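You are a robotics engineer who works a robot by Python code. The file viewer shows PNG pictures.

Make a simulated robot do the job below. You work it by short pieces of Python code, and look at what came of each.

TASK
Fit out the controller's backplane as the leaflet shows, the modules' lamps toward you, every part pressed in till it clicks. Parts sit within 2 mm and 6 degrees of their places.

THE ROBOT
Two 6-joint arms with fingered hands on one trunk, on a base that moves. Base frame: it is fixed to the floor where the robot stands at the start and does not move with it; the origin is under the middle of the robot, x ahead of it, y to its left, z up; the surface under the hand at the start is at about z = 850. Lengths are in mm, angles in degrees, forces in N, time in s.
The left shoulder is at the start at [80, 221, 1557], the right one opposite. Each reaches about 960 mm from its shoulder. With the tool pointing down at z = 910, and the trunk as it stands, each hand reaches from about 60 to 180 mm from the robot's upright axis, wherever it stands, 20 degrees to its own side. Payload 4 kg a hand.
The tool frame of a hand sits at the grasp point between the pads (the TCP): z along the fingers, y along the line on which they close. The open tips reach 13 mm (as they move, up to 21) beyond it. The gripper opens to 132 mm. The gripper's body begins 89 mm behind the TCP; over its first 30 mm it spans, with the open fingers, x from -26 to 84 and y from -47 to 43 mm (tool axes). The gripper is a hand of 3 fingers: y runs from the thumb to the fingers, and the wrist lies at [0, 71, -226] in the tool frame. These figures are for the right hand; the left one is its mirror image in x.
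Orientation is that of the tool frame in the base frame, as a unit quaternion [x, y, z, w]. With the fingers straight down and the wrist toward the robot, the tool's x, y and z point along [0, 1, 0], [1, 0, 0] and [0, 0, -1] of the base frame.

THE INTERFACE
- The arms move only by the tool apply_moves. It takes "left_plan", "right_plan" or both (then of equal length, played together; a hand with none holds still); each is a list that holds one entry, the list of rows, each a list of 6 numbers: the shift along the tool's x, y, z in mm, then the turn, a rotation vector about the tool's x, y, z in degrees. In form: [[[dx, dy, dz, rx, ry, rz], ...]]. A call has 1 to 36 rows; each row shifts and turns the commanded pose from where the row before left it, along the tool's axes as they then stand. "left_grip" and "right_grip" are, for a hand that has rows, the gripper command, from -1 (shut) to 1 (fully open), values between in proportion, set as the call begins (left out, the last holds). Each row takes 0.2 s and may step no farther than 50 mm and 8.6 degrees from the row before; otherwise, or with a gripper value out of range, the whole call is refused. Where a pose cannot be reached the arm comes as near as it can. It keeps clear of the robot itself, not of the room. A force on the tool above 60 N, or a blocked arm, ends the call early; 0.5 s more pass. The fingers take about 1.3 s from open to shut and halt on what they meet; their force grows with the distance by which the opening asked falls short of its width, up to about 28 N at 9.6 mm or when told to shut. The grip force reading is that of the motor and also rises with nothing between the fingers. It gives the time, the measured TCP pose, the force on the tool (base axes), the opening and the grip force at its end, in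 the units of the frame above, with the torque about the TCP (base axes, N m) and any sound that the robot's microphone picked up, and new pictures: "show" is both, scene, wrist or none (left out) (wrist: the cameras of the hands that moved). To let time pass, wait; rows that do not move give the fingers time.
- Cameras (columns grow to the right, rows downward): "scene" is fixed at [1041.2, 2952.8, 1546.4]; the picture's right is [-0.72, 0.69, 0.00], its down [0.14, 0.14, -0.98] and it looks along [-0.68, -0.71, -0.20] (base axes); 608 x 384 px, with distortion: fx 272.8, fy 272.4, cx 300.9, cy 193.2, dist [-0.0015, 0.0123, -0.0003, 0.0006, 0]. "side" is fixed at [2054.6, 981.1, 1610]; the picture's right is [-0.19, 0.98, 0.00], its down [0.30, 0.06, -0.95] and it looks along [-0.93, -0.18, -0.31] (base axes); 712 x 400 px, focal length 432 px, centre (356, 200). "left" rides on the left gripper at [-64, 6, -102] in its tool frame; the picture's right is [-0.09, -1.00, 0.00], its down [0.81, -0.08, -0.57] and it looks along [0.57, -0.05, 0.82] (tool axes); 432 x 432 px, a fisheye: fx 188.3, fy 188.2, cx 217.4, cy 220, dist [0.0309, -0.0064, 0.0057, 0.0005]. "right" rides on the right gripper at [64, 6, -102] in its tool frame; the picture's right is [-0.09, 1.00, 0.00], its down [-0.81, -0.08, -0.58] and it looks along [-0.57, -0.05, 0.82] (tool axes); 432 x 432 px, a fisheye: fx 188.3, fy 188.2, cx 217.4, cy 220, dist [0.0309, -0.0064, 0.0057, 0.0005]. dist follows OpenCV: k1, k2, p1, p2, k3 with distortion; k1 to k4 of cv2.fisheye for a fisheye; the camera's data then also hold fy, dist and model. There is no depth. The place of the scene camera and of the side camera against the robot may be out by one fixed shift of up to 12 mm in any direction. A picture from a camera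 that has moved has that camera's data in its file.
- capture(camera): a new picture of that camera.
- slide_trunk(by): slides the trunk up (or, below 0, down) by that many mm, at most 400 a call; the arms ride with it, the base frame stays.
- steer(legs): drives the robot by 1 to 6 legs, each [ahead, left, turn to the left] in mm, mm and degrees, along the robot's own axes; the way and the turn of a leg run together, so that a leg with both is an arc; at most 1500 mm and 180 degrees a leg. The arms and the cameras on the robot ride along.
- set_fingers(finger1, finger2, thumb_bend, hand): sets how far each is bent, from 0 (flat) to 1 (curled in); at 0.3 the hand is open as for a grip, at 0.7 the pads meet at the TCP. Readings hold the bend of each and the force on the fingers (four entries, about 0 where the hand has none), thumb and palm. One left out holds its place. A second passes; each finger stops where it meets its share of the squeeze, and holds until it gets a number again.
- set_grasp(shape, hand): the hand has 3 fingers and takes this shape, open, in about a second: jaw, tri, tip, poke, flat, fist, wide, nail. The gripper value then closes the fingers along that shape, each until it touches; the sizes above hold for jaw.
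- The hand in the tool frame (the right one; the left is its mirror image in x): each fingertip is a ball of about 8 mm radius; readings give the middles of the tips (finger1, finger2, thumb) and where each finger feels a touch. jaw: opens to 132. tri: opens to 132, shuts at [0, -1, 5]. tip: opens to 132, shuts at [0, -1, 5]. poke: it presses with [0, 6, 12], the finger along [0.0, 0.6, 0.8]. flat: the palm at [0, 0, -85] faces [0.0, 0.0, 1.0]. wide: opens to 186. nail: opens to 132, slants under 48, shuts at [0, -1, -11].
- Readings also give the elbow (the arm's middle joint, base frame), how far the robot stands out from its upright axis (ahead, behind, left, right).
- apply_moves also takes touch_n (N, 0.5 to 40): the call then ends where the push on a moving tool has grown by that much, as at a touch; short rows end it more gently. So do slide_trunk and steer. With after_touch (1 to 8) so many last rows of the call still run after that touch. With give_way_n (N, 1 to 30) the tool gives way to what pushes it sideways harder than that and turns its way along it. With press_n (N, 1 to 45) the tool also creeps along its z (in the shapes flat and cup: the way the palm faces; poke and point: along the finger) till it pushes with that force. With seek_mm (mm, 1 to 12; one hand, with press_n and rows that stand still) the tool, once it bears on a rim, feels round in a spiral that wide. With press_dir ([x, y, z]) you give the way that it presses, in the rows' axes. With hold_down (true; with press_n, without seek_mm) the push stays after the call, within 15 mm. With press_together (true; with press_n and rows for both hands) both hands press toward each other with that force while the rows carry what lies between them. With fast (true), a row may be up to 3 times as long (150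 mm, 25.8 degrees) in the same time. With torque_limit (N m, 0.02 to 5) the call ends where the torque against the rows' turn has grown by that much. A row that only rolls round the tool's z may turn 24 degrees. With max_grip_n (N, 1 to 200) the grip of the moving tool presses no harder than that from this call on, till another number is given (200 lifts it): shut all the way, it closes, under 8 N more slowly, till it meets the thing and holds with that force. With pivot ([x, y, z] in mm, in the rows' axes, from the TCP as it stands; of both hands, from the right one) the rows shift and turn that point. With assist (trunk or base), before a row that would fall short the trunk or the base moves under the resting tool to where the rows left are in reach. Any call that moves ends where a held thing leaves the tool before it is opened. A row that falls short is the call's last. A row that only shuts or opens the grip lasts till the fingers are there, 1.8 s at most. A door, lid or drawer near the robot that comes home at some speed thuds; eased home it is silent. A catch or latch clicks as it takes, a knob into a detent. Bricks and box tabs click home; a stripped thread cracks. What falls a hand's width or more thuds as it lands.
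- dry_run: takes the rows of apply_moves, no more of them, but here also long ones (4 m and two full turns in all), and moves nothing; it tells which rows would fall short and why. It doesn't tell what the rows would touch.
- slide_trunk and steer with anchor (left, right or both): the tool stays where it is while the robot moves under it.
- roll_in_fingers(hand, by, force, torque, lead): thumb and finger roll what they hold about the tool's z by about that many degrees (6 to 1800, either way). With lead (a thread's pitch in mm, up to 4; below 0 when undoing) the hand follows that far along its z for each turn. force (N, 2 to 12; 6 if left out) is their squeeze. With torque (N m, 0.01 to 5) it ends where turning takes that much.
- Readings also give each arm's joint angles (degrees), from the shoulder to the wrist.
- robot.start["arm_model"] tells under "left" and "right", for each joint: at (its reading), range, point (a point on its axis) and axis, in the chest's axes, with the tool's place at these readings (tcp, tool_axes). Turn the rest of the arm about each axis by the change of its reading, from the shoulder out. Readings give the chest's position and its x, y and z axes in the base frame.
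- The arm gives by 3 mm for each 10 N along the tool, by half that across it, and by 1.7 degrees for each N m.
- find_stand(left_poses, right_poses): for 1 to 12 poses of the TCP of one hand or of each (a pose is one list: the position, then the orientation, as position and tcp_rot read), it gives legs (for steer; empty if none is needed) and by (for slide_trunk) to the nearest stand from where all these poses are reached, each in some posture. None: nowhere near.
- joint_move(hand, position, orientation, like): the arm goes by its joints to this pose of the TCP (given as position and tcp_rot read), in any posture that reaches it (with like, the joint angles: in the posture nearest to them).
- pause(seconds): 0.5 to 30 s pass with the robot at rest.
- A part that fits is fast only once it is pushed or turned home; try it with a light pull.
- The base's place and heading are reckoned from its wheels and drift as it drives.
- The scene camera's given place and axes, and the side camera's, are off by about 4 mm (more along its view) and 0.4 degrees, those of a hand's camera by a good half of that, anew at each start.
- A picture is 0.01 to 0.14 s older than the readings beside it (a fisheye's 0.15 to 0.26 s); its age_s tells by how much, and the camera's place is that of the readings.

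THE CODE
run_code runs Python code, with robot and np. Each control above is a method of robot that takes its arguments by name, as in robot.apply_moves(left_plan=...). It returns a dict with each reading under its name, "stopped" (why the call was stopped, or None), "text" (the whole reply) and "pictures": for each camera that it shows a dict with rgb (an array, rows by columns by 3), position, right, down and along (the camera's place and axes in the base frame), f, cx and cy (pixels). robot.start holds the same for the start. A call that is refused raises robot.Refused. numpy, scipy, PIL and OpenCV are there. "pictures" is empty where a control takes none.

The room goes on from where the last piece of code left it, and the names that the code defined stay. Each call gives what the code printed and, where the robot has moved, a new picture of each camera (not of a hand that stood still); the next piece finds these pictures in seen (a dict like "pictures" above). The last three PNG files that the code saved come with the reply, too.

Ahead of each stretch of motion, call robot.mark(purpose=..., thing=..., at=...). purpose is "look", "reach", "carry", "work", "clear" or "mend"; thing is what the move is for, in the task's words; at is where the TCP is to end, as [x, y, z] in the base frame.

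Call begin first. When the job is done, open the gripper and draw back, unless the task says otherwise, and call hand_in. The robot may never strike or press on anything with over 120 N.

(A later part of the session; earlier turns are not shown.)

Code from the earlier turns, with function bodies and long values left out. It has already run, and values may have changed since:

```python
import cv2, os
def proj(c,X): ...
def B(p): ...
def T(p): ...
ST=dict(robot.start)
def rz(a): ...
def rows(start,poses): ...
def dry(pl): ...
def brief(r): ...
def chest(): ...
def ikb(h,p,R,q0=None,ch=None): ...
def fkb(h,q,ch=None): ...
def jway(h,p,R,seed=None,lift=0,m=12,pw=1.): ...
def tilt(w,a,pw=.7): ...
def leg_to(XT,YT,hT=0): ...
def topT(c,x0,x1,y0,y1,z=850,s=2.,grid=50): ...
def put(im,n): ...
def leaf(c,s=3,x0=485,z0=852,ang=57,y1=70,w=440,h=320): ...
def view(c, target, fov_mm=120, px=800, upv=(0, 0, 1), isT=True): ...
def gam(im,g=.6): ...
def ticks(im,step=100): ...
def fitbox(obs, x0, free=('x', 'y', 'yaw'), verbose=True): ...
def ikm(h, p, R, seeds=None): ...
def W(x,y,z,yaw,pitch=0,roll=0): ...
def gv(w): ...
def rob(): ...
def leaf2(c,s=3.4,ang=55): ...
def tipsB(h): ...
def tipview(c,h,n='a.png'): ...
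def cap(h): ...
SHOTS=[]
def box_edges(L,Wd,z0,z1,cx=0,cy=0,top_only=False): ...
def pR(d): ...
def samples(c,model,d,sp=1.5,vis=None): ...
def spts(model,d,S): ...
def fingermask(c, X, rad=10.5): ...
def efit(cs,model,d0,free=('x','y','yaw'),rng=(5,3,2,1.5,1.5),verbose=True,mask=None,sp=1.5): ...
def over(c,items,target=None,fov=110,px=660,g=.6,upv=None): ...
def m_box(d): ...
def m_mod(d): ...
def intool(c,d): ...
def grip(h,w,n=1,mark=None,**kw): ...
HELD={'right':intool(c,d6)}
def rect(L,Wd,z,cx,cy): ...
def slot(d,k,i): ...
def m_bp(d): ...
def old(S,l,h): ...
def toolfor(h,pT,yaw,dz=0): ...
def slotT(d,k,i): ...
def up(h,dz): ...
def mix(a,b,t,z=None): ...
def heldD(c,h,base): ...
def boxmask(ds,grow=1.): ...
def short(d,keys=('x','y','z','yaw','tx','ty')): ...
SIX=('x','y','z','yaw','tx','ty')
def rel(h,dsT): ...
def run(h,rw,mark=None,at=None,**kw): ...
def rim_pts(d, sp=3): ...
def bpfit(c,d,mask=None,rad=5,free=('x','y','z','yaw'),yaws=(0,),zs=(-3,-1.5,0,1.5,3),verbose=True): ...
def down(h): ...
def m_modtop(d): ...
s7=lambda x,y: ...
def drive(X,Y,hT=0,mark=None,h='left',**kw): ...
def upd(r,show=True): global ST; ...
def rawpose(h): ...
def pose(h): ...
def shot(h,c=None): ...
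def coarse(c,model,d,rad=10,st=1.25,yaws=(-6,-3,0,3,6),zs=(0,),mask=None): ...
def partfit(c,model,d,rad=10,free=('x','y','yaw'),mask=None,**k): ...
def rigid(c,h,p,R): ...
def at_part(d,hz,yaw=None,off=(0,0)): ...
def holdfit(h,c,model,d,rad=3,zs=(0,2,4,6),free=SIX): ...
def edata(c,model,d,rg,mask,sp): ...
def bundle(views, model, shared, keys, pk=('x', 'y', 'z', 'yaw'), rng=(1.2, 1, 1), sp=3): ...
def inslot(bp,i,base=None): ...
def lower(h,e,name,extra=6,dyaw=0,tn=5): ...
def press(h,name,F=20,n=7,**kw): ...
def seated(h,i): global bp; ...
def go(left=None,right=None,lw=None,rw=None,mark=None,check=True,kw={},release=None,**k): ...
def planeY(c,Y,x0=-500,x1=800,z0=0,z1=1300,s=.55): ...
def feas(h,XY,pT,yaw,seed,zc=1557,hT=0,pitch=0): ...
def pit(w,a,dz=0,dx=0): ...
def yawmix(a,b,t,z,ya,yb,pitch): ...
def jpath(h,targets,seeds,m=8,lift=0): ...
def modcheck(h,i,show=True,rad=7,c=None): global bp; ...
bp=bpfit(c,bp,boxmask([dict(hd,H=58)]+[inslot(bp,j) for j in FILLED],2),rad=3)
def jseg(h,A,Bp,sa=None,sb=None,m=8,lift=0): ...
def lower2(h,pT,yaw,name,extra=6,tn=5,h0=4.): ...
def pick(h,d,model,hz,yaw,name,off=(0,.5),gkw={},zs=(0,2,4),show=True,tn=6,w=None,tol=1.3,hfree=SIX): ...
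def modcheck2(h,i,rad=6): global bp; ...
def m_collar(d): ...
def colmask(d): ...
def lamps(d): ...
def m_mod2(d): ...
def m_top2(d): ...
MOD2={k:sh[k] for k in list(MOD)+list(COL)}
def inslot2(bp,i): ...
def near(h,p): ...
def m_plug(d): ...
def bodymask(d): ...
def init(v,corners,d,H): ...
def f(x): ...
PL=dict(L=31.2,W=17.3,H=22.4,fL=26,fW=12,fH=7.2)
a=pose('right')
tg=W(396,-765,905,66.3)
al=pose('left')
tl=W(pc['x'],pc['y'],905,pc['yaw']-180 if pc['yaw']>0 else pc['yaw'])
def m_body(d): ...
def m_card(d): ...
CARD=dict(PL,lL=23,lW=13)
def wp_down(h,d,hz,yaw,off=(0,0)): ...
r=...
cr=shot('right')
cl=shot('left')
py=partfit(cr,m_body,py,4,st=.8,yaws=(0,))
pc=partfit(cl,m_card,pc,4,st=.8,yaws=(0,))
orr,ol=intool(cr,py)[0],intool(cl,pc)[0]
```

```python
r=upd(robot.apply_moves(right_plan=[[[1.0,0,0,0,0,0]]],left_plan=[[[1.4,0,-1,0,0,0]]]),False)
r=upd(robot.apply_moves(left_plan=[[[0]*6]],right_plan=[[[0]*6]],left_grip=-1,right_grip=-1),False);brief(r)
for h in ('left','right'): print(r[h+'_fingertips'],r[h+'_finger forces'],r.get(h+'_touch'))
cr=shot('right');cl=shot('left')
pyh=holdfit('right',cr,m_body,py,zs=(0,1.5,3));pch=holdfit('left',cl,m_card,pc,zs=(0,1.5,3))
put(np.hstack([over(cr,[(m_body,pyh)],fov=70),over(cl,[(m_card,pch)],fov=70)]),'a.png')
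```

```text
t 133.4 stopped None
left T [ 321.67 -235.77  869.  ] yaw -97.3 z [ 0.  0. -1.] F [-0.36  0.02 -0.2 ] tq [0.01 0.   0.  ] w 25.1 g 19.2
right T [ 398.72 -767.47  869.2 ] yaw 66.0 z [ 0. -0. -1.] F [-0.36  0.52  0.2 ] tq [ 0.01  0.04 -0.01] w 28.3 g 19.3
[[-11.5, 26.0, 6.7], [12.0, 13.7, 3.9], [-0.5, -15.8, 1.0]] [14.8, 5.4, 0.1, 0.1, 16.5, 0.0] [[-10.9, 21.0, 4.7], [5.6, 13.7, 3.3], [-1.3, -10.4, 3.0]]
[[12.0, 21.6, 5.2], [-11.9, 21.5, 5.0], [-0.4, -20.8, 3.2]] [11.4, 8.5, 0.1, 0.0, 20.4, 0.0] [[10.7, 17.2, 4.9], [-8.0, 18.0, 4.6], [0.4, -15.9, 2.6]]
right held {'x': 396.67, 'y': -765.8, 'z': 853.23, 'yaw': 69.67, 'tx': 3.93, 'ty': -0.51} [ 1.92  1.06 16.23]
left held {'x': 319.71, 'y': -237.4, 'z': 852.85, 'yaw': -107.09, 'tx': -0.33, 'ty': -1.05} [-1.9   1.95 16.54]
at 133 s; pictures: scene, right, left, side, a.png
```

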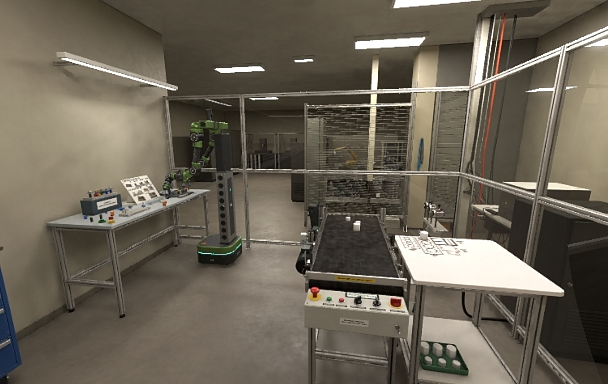

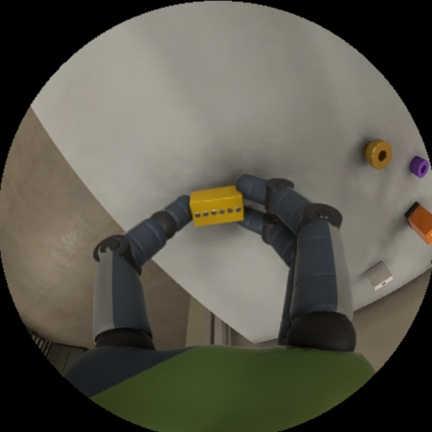

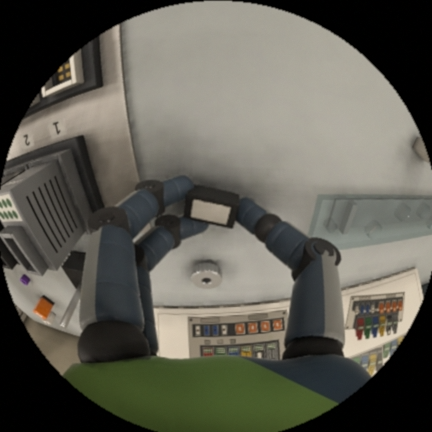

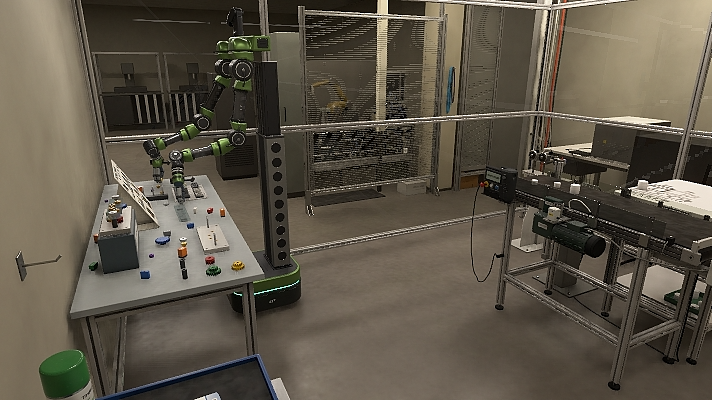

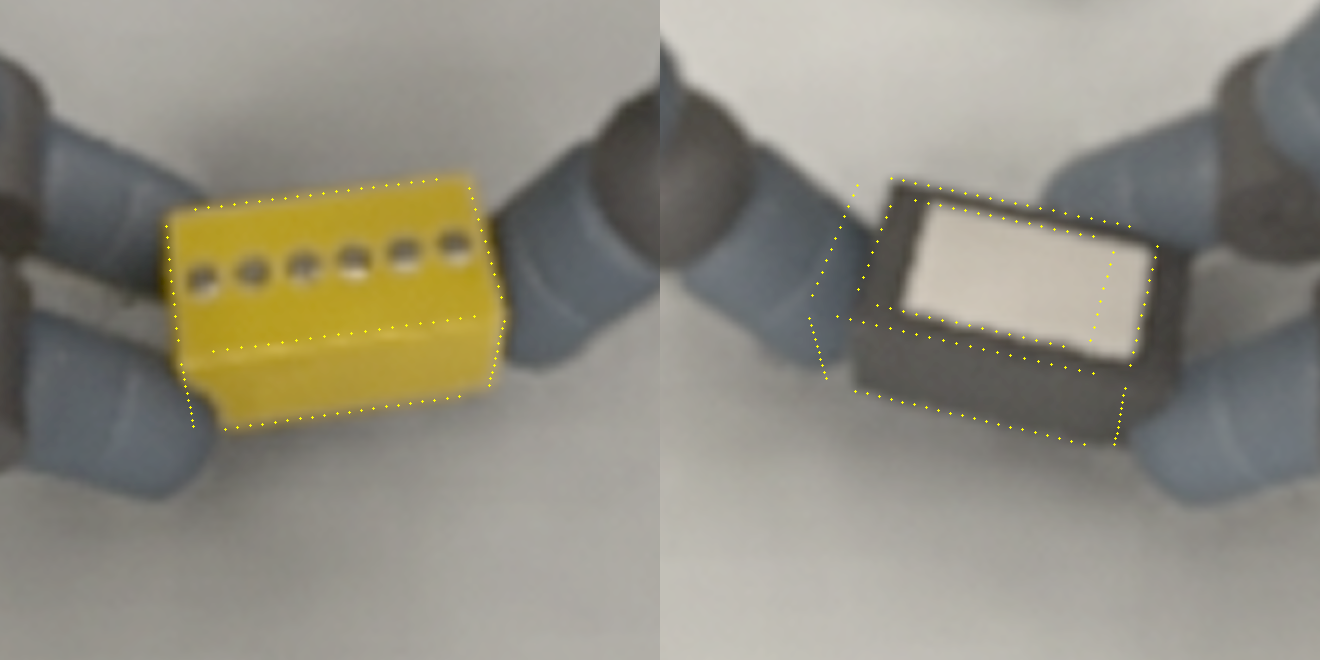

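```python
def holdfit(h,c,model,d,rad=4,zs=(-1.5,0,1.5,3,4.5),free=SIX,yaws=(-9,-6,-3,0,3,6,9),mask=None):
    e=coarse(c,model,d,rad,st=.8,yaws=yaws,zs=zs,mask=mask)
    e=efit(c,model,dict(dict(tx=0,ty=0),**e),free,rng=(1.8,1.3,1.1,1),verbose=False,sp=1,mask=mask);HELD[h]=intool(c,e);print(h,'held',short(e),HELD[h][0]);return e
pch=holdfit('left',cl,m_card,dict(pch,y=pch['y']-3),yaws=(-3,0,3),zs=(-1.5,0,1.5))
def collarT(bp,i):
    d=inslot2(bp,i);p,R=pR(d);return p+R@np.array([d['cx'],0,d['H']+d['cH']])
print([collarT(bp,i) for i in (1,2)])
bp['z']=873.5
a=pose('right');tg=toolfor('right',collarT(bp,2),180+bp['yaw'],9);al=pose('left')
r=go(right=[up('right',30),mix(a,tg,.25,960),mix(a,tg,.85,975),(tg[0]+[0,0,15],tg[1]),tg],left=[up('left',30),(al[0]+B([-15,15,95]),al[1])],mark=('carry','yellow plug'),blend=.5,step=35)
cr2=shot('right');cl2=shot('left')
for h in ('left','right'): print(ST[h+'_fingertips'],ST[h+'_finger forces'])
pyh2=holdfit('right',cr2,m_body,heldD(cr2,'right',PL),rad=1.6,zs=(-1,0,1),yaws=(-3,0,3));pch2=holdfit('left',cl2,m_card,heldD(cl2,'left',CARD),rad=2.4,zs=(-1,0,1),yaws=(-3,0,3))
put(np.hstack([over(cr2,[(m_body,pyh2)],fov=70),over(cl2,[(m_card,pch2)],fov=70)]),'a.png')
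```

```text
left held {'x': 319.38, 'y': -239.44, 'z': 852.43, 'yaw': -103.92, 'tx': -0.13, 'ty': 4.5} [-1.97  4.01 16.96]
[array([ 309.53, -390.54,  919.18]), array([ 308.67, -430.53,  919.18])]
t 138.1 stopped None
left T [ 304.73 -219.35  963.7 ] yaw -97.3 z [ 0.  0. -1.] F [-0.46  0.22 -0.5 ] tq [-0.02  0.    0.01] w 25.3 g 19.7
right T [ 309.7  -428.88  946.8 ] yaw 175.0 z [ 0.01  0.07 -1.  ] F [-0.38  0.66 -0.3 ] tq [ 0.02  0.01 -0.01] w 26.2 g 19.3
[[-11.8, 24.2, 4.8], [12.9, 14.0, 1.8], [0.8, -16.0, 2.8]] [16.3, 4.6, 0.1, 0.0, 15.9, 0.1]
[[11.8, 22.7, 4.9], [-11.3, 12.4, 2.6], [0.1, -18.7, 3.0]] [14.2, 4.1, 0.0, 0.1, 15.0, 0.0]
right held {'x': 306.18, 'y': -430.9, 'z': 931.94, 'yaw': 182.98, 'tx': -5.81, 'ty': 1.28} [ 2.01  2.9  14.36]
left held {'x': 302.07, 'y': -223.62, 'z': 947.42, 'yaw': -105.03, 'tx': -1.22, 'ty': 0.51} [-2.28  4.03 16.97]
at 138 s; pictures: scene, right, left, side, a.png
```

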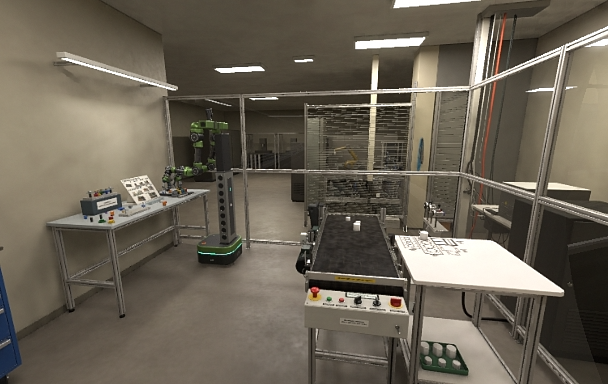

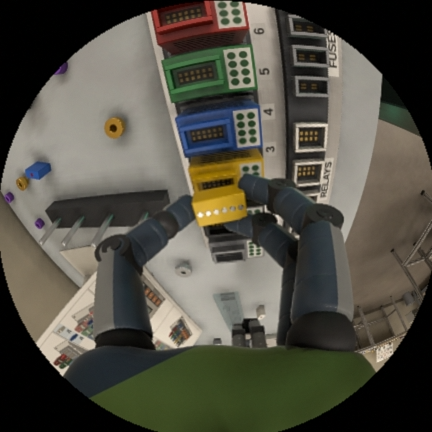

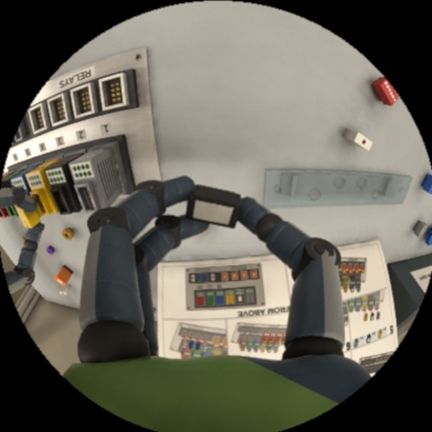

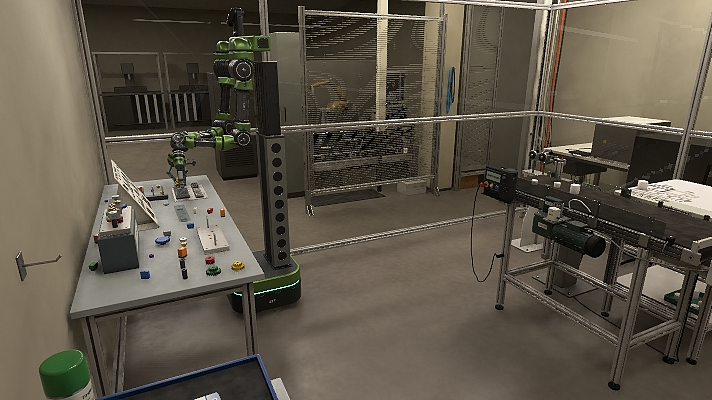

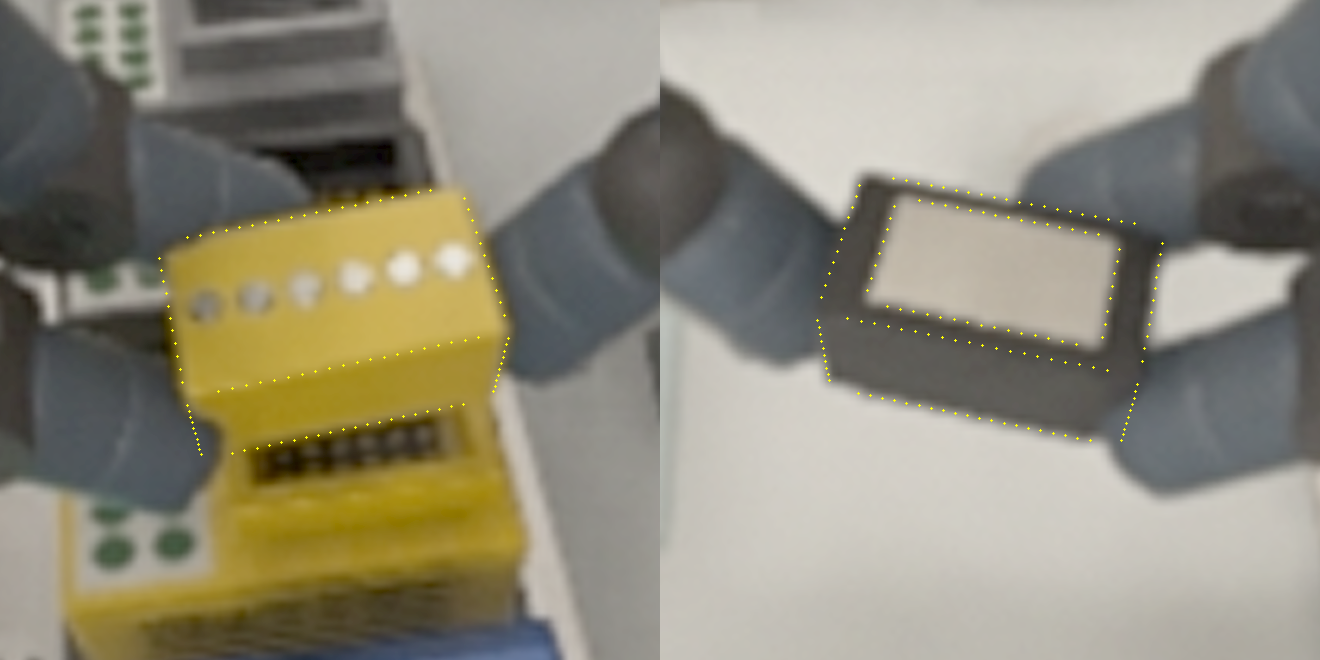

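```python
c=cr2
def bodyocc(d,g=0): 
    p,R=pR(d);q=p+R@np.array([0,0,0]);return dict(d,x=q[0],y=q[1],z=q[2])
USE=dict(m=[],r=range(4),f=range(4))
def allmods(bp): return [dict(inslot2(bp,j),H=58.6) for j in range(6)]
bp=bpfit(c,bp,boxmask([pyh2]+allmods(bp),2),rad=5)
res={}
for j in (2,3,4):
    d=inslot2(bp,j);oth=[m for k,m in enumerate(allmods(bp)) if k!=j]
    t=partfit(c,m_top2,d,2,('x','y','z'),mask=boxmask([pyh2,colmask(d)]+oth,0),yaws=(0,),zs=(-1,0,1,2),st=.7);res[j]=t;print(j,np.array([t['x']-d['x'],t['y']-d['y'],t['z']-d['z']]))
ims=[]
for tx in (-6,-3,0):
    t=efit(c,m_body,dict(pyh2,tx=tx),('x','y','z','yaw','ty'),rng=(1.5,1.2,1),sp=1);print(intool(c,t)[0]);ims.append(over(c,[(m_body,t)],fov=50,px=550,g=1.2))
put(np.hstack(ims),'a.png')
put(over(c,[(m_top2,res[2]),(m_top2,res[3]),(m_bp,bp)],target=[285,-460,910],fov=150,px=1000,upv=(0,1,0)),'b.png')
```

```text
bp {'x': 299.43, 'y': -451.78, 'z': 874.85, 'yaw': -1.16} coarse (np.float64(2.713795132324349), array([ 0. , -2. ,  1.5]), 0)
fit {'x': 299.78, 'y': -431.62, 'z': 864.68, 'yaw': 178.84}
2 [-0.05  0.16  0.33]
fit {'x': 299.18, 'y': -470.22, 'z': 864.57, 'yaw': 178.84}
3 [0.16 1.55 0.22]
fit {'x': 298.36, 'y': -510.79, 'z': 864.11, 'yaw': 178.84}
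4 [ 0.15  0.97 -0.24]
{'tx': -6.0, 'ty': 1.23, 'L': 31.2, 'W': 17.3, 'H': 22.4, 'fL': 26.0, 'fW': 12.0, 'fH': 7.2, 'x': 306.15, 'y': -430.84, 'z': 931.96, 'yaw': 183.06} n 112 med 0.13
[ 1.95  2.93 14.36]
{'tx': -3.0, 'ty': 0.84, 'L': 31.2, 'W': 17.3, 'H': 22.4, 'fL': 26.0, 'fW': 12.0, 'fH': 7.2, 'x': 306.18, 'y': -431.42, 'z': 931.67, 'yaw': 181.75} n 93 med 0.13
[ 2.54  2.86 14.6 ]
{'tx': 0.0, 'ty': 1.8, 'L': 31.2, 'W': 17.3, 'H': 22.4, 'fL': 26.0, 'fW': 12.0, 'fH': 7.2, 'x': 306.65, 'y': -431.7, 'z': 931.1, 'yaw': 181.41} n 79 med 0.12
[ 2.82  2.37 15.15]
at 138 s; pictures: a.png, b.png
```

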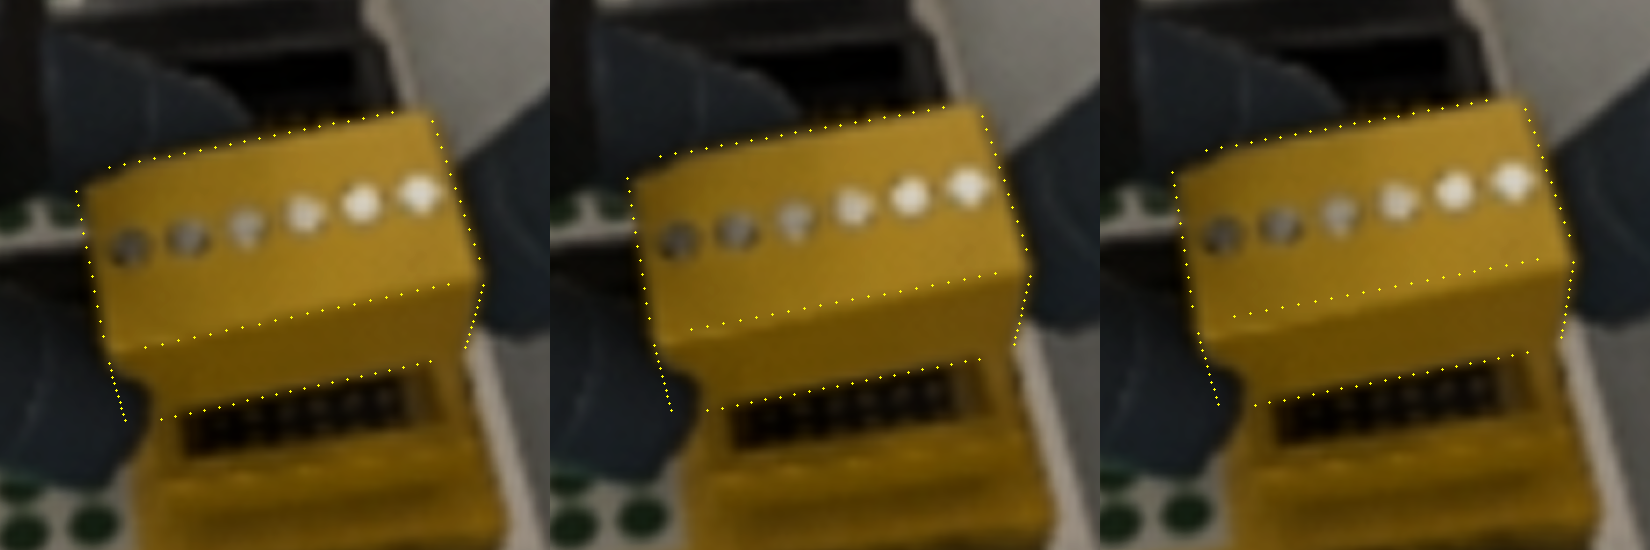

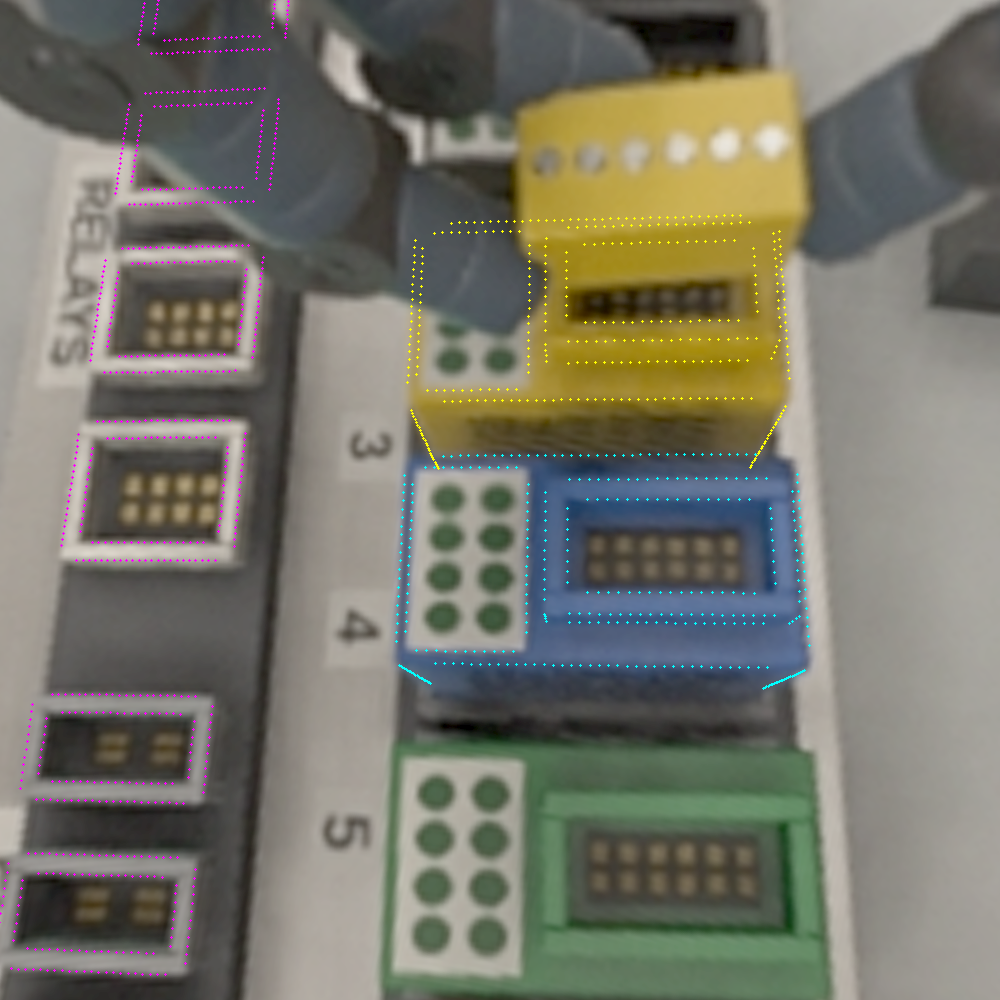

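```python
t=efit(c,m_body,dict(pyh2,tx=-4.5),('x','y','z','yaw','ty'),rng=(1.5,1.2,1),sp=1);HELD['right']=intool(c,t)
def collar_of(d): p,R=pR(d);return p+R@np.array([d['cx'],0,d['H']+d['cH']])
pT=collar_of(res[2])+[0,.4,0];print(pT)
r=go(right=[toolfor('right',pT,180+bp['yaw'],4)],mark=('carry','yellow plug'),step=5,astep=3)
def plugcheck(h,j,model,base,rad=4,free=('x','y','z','yaw','ty'),plugs=()):
    global bp
    c=shot(h);h0=heldD(c,h,base);old=HELD[h][0].copy()
    hd=coarse(c,model,h0,1.2,st=.6,yaws=(-2,0,2));hd=efit(c,model,hd,free,rng=(1.3,1.1,1),verbose=False,sp=1);HELD[h]=intool(c,hd);print('held',short(hd),HELD[h][0],'was',old)
    pl=[dict(PL,x=q[0],y=q[1],z=q[2]-7,yaw=bp['yaw']) for q in [collarT(bp,k) for k in plugs]]
    bp=bpfit(c,bp,boxmask([hd]+allmods(bp)+pl,2),rad=rad)
    pl=[dict(PL,x=q[0],y=q[1],z=q[2]-7,yaw=bp['yaw']) for q in [collarT(bp,k) for k in plugs]]
    it=[];offs={}
    for k in range(max(0,j-1),min(6,j+2)):
        d=inslot2(bp,k);oth=[m for kk,m in enumerate(allmods(bp)) if kk!=k];m=boxmask([bodymask(hd),colmask(d)]+oth+pl,.3)
        S=samples(c,m_top2,d);X,_=spts(m_top2,d,S);nv=int((~m(c,X)&~fingermask(c,X)).sum())
        if nv<50: continue
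        t=coarse(c,m_top2,d,2,st=.7,yaws=(0,),zs=(-1,0,1),mask=m);t=efit(c,m_top2,t,('x','y','z'),rng=(1.3,1.1,1),mask=m,verbose=False)
        offs[k]=np.array([t['x']-d['x'],t['y']-d['y'],t['z']-d['z']]);print(' module',k,nv,offs[k]);it.append((m_top2,t))
    o=np.mean([offs[k] for k in offs]+([offs[j]] if j in offs else [])+[np.zeros(3)],0)
    pT=collarT(bp,j)+o;print('to go',pT-[hd['x'],hd['y'],hd['z']],'yaw',(bp['yaw']-hd['yaw']+90)%180-90)
    put(over(c,[(model,hd)]+it,target=pT+[-10,0,0],fov=110,px=900,upv=T(-c['tool'][1][:,0]*(1 if h=='right' else -1))),'a.png')
    return c,hd,pT
c,hd,pT=plugcheck('right',2,m_body,PL)
```

```text
{'tx': -4.5, 'ty': 0.88, 'L': 31.2, 'W': 17.3, 'H': 22.4, 'fL': 26.0, 'fW': 12.0, 'fH': 7.2, 'x': 306.11, 'y': -431.24, 'z': 931.87, 'yaw': 182.37} n 109 med 0.16
[ 308.89 -431.41  923.3 ]
t 139.1 stopped None
left T [ 304.47 -220.03  963.7 ] yaw -97.3 z [ 0.  0. -1.] F [-0.16 -0.88  0.  ] tq [0.03 0.   0.  ] w 24.3 g 19.1
right T [ 310.8  -429.58  944.3 ] yaw 171.7 z [ 0.01 -0.01 -1.  ] F [ 0.68  0.24 -0.7 ] tq [ 0.01 -0.01 -0.01] w 26.2 g 19.4
held {'x': 307.28, 'y': -431.43, 'z': 930.04, 'yaw': 180.28, 'tx': 0.08, 'ty': -0.5} [ 2.64  3.51 14.1 ] was [ 2.36  2.94 14.41]
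bp {'x': 300.06, 'y': -452.6, 'z': 875.47, 'yaw': -2.27} coarse (np.float64(2.351913730307502), array([0., 1., 0.]), 0)
 module 1 87 [  580.85  1744.73 -2113.44]
 module 2 200 [-0.33  1.51  0.26]
 module 3 286 [0.06 0.02 0.89]
to go [ 118.73  348.01 -428.85] yaw -2.550984833457818
at 139 s; pictures: scene, right, side, a.png
```

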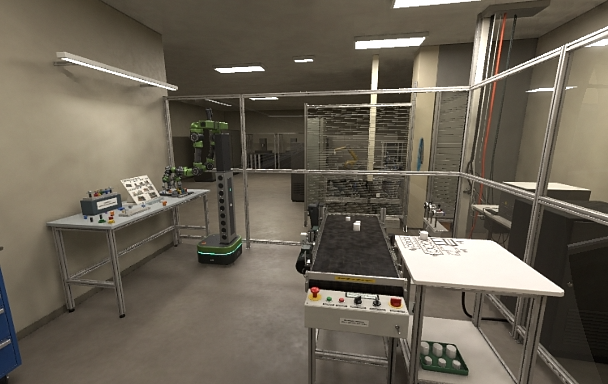

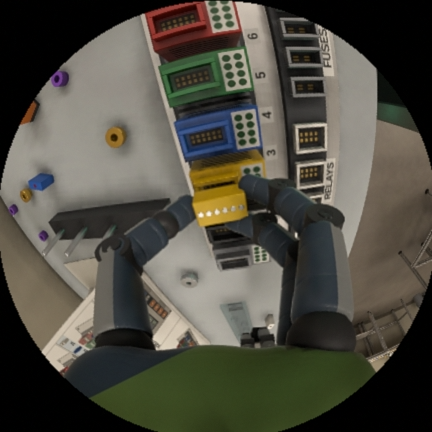

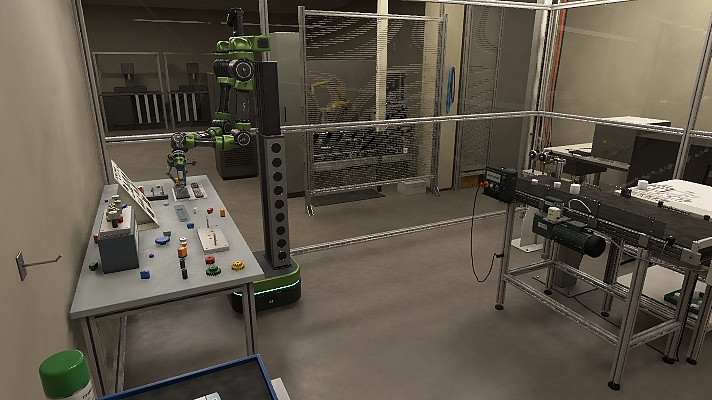

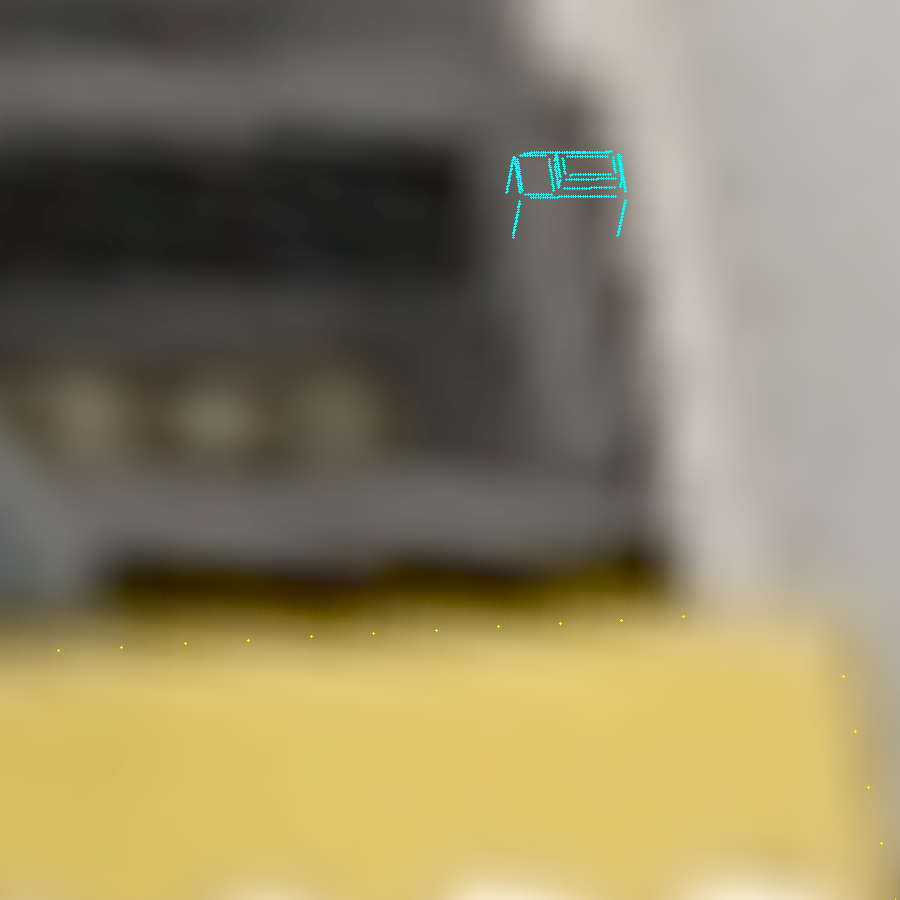

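```python
_R180=rz(180);_TOP=[(_R180@a,_R180@b,[_R180@n for n in ns]) for a,b,ns in m_top2(MOD2)]
SINK=10.3
def m_rack(d):
    Ed=m_bp(d)
    for j in range(6):
        o=slot(d,'m',j)+[0,0,-SINK];Ed=Ed+[(a+o,b+o,ns) for a,b,ns in _TOP]
    return Ed
def inslot2(bp,i): 
    q=slotT(bp,'m',i);return dict(MOD2,x=q[0],y=q[1],z=q[2]-SINK,yaw=180+bp['yaw'])
def fingermask(c,X,rad=10.5):
    if 'tips' not in c: return np.zeros(len(X),bool)
    p,R=c['tool'];cp=c['position'];v=X-cp;L=np.linalg.norm(v,axis=1);v=v/L[:,None];bad=np.zeros(len(X),bool)
    for k,t in enumerate(c['tips']):
        sg=1 if k<2 else -1;ay=abs(t[1]) if t[1]*sg>0 else 0
        kn=np.array([t[0],sg*(44+ay*.42),-28+ay*.05]);bs=np.array([t[0],sg*35,-85])
        pts=[(t+(kn-t)*s,rad-1+3*s) for s in np.linspace(0,1,9)]+[(kn+(bs-kn)*s,rad+3) for s in np.linspace(.15,1,6)]
        for q,rr in pts:
            q=p+R@q;a=(q-cp)@v.T
            dist=np.linalg.norm((q-cp)-v*a[:,None],axis=1);bad|=(dist<rr)&(a<L+4)
    return bad
PLUGS=[];RELAYS=[];FUSES=[]
REL=dict(L=28,W=21.6,H=36);FUS=dict(L=27.5,W=11.8,H=30)
def occluders(bp):
    o=[]
    for j in range(6):
        d=inslot2(bp,j);o+=[dict(d,L=d['L']-1.5,W=d['W']-1.5,H=d['H']-.7),colmask(d)]
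    for k in PLUGS:
        q=collarT(bp,k);o.append(dict(x=q[0],y=q[1],z=q[2]-1,yaw=bp['yaw'],L=34,W=20,H=18))
    for k in RELAYS:
        q=slotT(bp,'r',k);o.append(dict(x=q[0],y=q[1],z=q[2]-7,yaw=bp['yaw'],L=REL['L']-1,W=REL['W']-1,H=REL['H']))
    for k in FUSES:
        q=slotT(bp,'f',k);o.append(dict(x=q[0],y=q[1],z=q[2]-7,yaw=bp['yaw'],L=FUS['L']-1,W=FUS['W']-1,H=FUS['H']))
    return o
def rackfit(c,d,held=None,rad=5,yaws=(0,)):
    def mk(d): return boxmask(occluders(d)+([dict(held,L=held['L']+3,W=held['W']+3,H=held['H']+1)] if held else []),0)
    e=coarse(c,m_rack,d,rad,st=1,yaws=yaws,zs=(-2,0,2),mask=mk(d))
    e=coarse(c,m_rack,e,1,st=.5,yaws=(0,),zs=(-1,0,1),mask=mk(e))
    e=efit(c,m_rack,e,('x','y','z','yaw'),rng=(1.2,1,1),mask=mk(e),verbose=False,sp=2.5);print('rack',short(e));return e,mk(e)
def overm(c,items,mask,target,fov=110,px=900,upv=None,g=.6):
    v=view(c,target,fov,px,upv=upv if upv is not None else T(-c['tool'][1][:,0]*(1 if c['hand']=='right' else -1)));im=gam(v['rgb'],g).copy()
    for k,((model,d),col) in enumerate(zip(items,[(255,255,0),(0,255,255),(255,0,255)]*5)):
        S=samples(c,model,d,1.5);X,_=spts(model,d,S);ok=~fingermask(c,X)
        if k==0 and mask is not None: ok&=~mask(c,X)
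        for u in proj(v,X[ok]): cv2.circle(im,(int(round(u[0])),int(round(u[1]))),1,col,-1)
    return im
import time;t0=time.time()
bp,mk=rackfit(c,dict(bp,x=299.5,y=-451.3,z=874.5,yaw=-1.16),hd);print(time.time()-t0)
d=inslot2(bp,2);t=efit(c,m_top2,d,('x','y'),rng=(1.2,1),mask=mk,verbose=False);print(t['x']-d['x'],t['y']-d['y'])
pT=collarT(bp,2);print('to go',pT-[hd['x'],hd['y'],hd['z']],(bp['yaw']-hd['yaw']+90)%180-90)
put(overm(c,[(m_rack,bp),(m_body,hd)],mk,pT+[-30,-20,0],fov=170,px=1200),'a.png')
```

```text
rack {'x': 300.05, 'y': -451.84, 'z': 875.3, 'yaw': -1.83}
1.0204155445098877
0.15155831497611416 -0.1254568021851128
to go [ 2.51 -0.71 -6.42] -2.105560760022513
at 139 s; pictures: a.png
```

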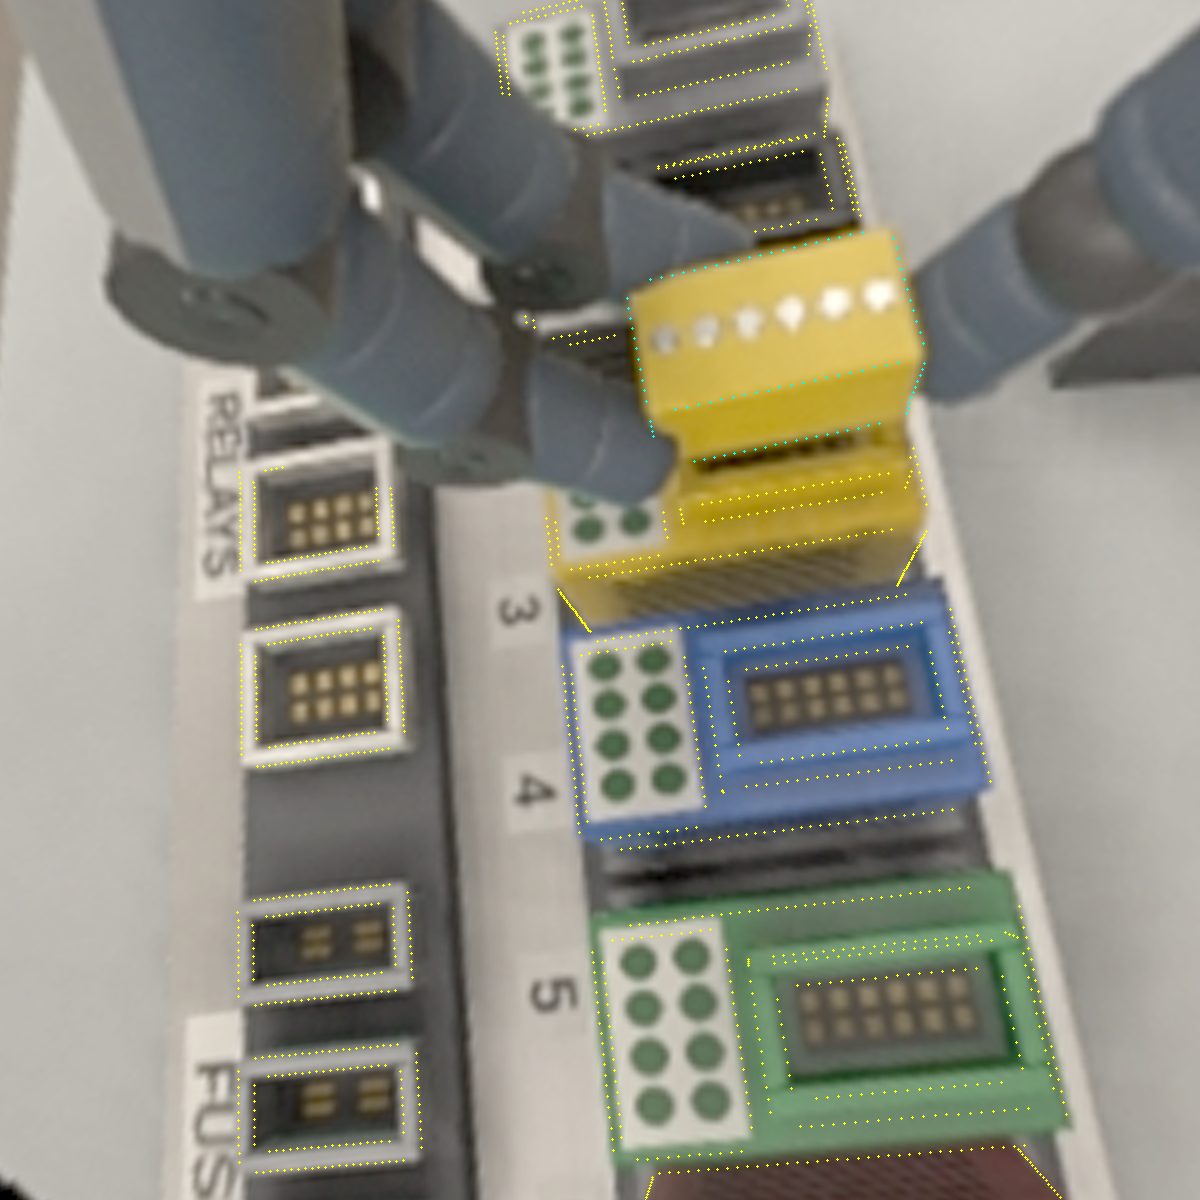

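```python
def plugcheck(h,j,model,base,rad=3,free=('x','y','z','yaw','ty'),c=None):
    global bp
    c=c or shot(h);h0=heldD(c,h,base);old=HELD[h][0].copy()
    hd=coarse(c,model,h0,1.2,st=.6,yaws=(-2,0,2));hd=efit(c,model,hd,free,rng=(1.3,1.1,1),verbose=False,sp=1);HELD[h]=intool(c,hd);print('held',short(hd),HELD[h][0],'was',old)
    bp,mk=rackfit(c,bp,hd,rad)
    d=inslot2(bp,j);t=efit(c,m_top2,d,('x','y'),rng=(1.2,1),mask=mk,verbose=False);o=np.clip([t['x']-d['x'],t['y']-d['y'],0],-1,1);print('module off',o)
    pT=collarT(bp,j)+.5*o;print('to go',pT-[hd['x'],hd['y'],hd['z']],'yaw',(bp['yaw']-hd['yaw']+90)%180-90)
    put(overm(c,[(m_rack,bp),(model,hd)],mk,pT+[-20,0,0],fov=140,px=1000),'a.png')
    return c,hd,pT
print(c['age_s'])
c_old=c
c,hd,pT=plugcheck('right',2,m_body,PL);print(c['age_s'],np.abs(c['rgb'].astype(int)-c_old['rgb']).mean(),T(c['raw']['position']),T(c_old['raw']['position']))
```

```text
0.244
held {'x': 307.45, 'y': -431.47, 'z': 930.12, 'yaw': -180.12, 'tx': 0.08, 'ty': 0.13} [ 2.64  3.34 14.01] was [ 2.64  3.51 14.1 ]
rack {'x': 300.05, 'y': -451.92, 'z': 875.22, 'yaw': -1.89}
module off [ 0.28 -0.42  0.  ]
to go [ 2.51 -0.97 -6.58] yaw -1.7712352265466507
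0.244 8.284929412437128 [ 295.96 -489.66 1046.9 ] [ 295.96 -489.66 1046.9 ]
at 139 s; pictures: a.png
```

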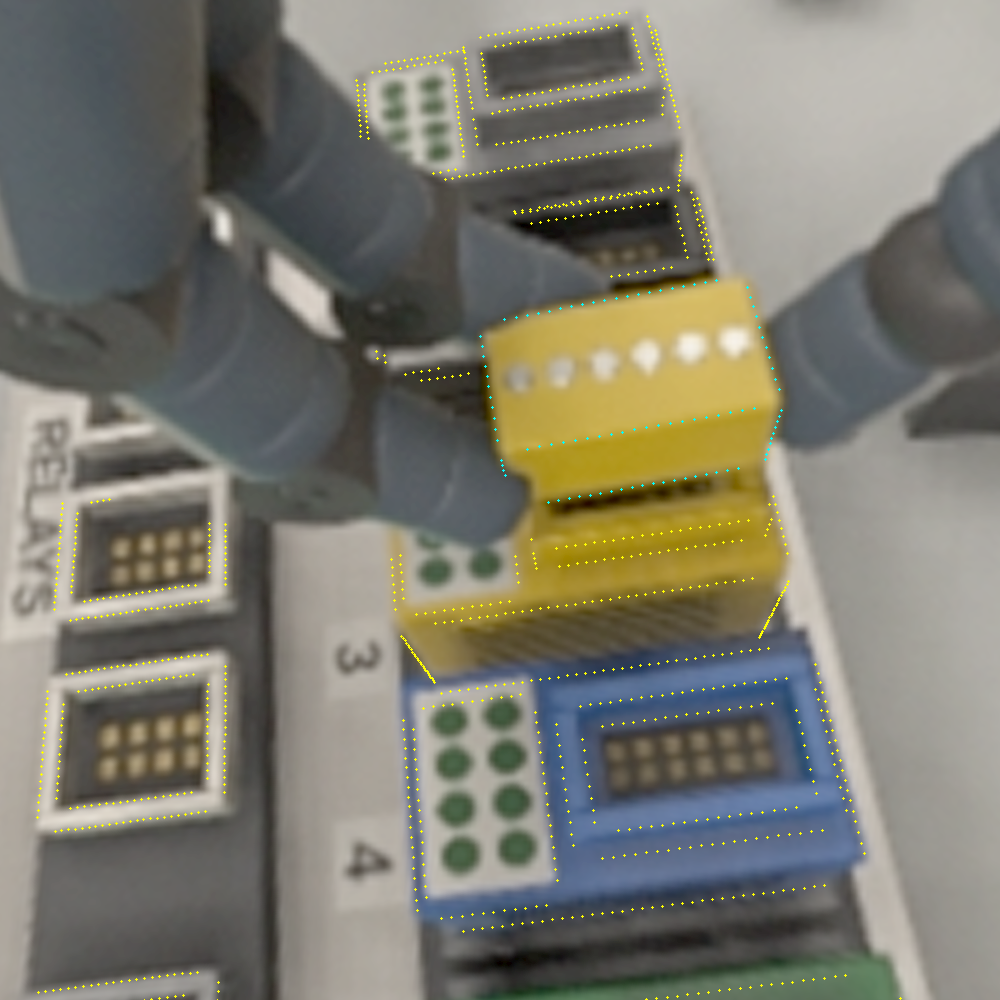

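```python
def settle(): return upd(robot.pause(seconds=.5),False)
settle();c,hd,pT=plugcheck('right',2,m_body,PL);print(T(c['raw']['position']))
```

```text
held {'x': 307.12, 'y': -431.68, 'z': 929.86, 'yaw': 179.85, 'tx': 0.15, 'ty': -0.66} [ 2.55  3.55 14.15] was [ 2.64  3.34 14.01]
rack {'x': 299.33, 'y': -450.92, 'z': 875.91, 'yaw': -1.12}
module off [-0.15 -0.07  0.  ]
to go [ 1.63  0.55 -5.63] yaw -0.9682957739591131
[ 295.84 -489.82 1046.8 ]
at 140 s; pictures: scene, side, a.png
```

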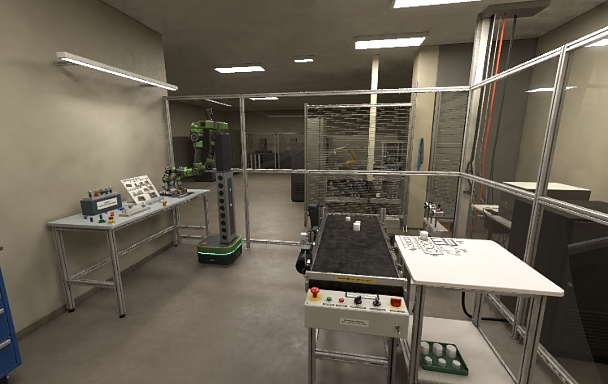

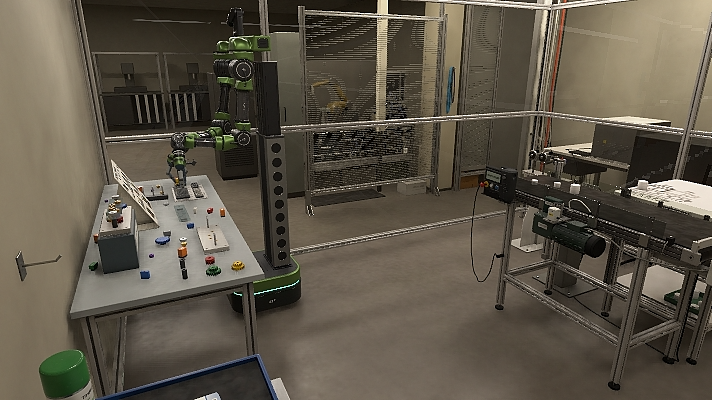

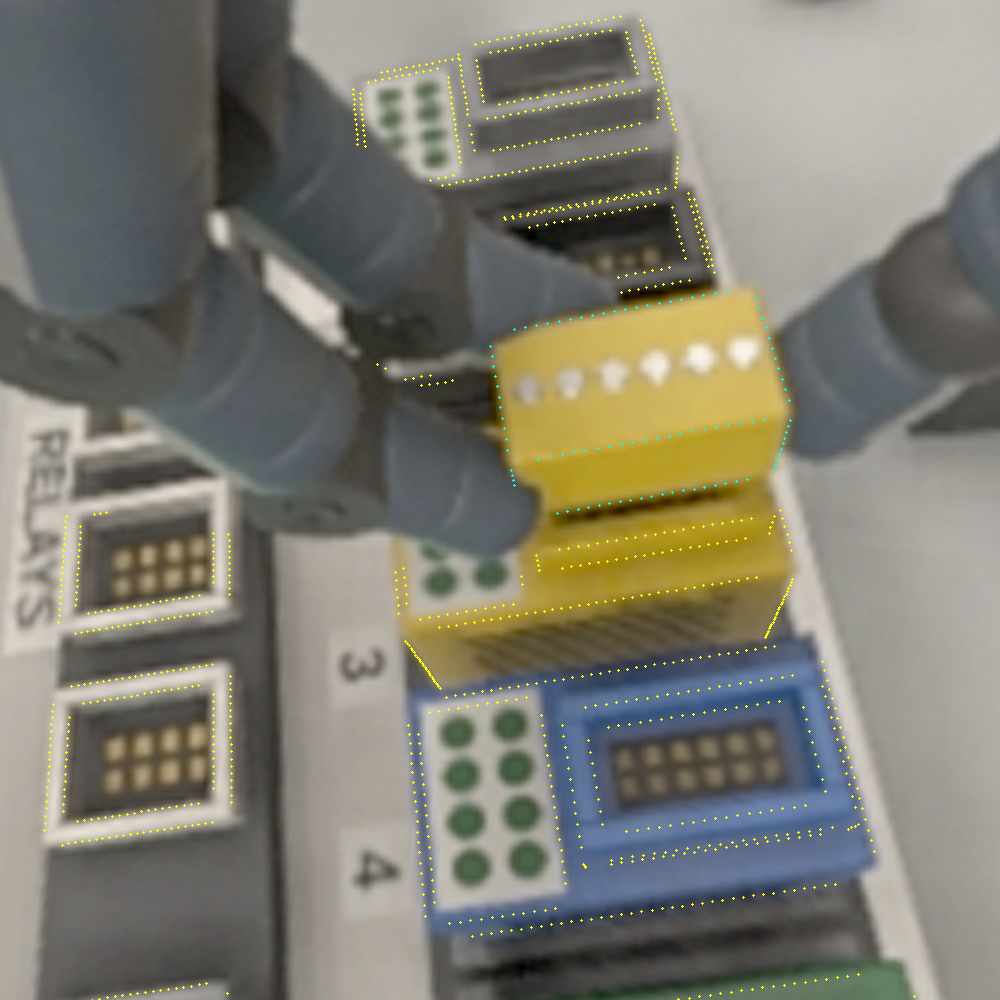

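```python
r=lower2('right',pT,180+bp['yaw'],'yellow plug',extra=7,tn=4,h0=3.5)
settle();print(ST['right_fingertips'],ST['right_finger forces'])
c,hd,pT=plugcheck('right',2,m_body,PL)
```

```text
t 140.9 stopped stopped in row 4 (right hand): the force on the tool changed by as much as was asked; the commanded pose now lies on the row's line, as far along as the tool got
left T [ 304.81 -220.41  963.8 ] yaw -97.3 z [ 0.  0. -1.] F [-0.88  0.16 -0.5 ] tq [0.01 0.02 0.02] w 24.3 g 19.7
right T [ 312.58 -429.54  939.7 ] yaw 170.7 z [ 0.01 -0.01 -1.  ] F [-1.66 -0.38 -2.  ] tq [-0.05  0.03  0.07] w 26.0 g 28.1
  >> stopped in row 4 (right hand): the force on the tool changed by as much as was asked; the commanded pose now lies on the row's line, as far along as the tool got
went down 4.3 of gap 5.6
[[12.0, 23.8, 3.8], [-11.3, 12.4, 2.6], [0.6, -17.9, 2.3]] [21.4, 3.7, 0.1, 0.0, 22.5, 0.1]
held {'x': 309.66, 'y': -430.97, 'z': 925.59, 'yaw': 178.37, 'tx': 0.24, 'ty': 3.42} [ 2.06  3.02 14.2 ] was [ 2.55  3.55 14.15]
rack {'x': 300.47, 'y': -450.18, 'z': 874.81, 'yaw': -1.11}
module off [-0.04  0.04  0.  ]
to go [ 0.28  0.63 -2.47] yaw 0.5135758184586336
at 141 s; pictures: scene, side, a.png
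```

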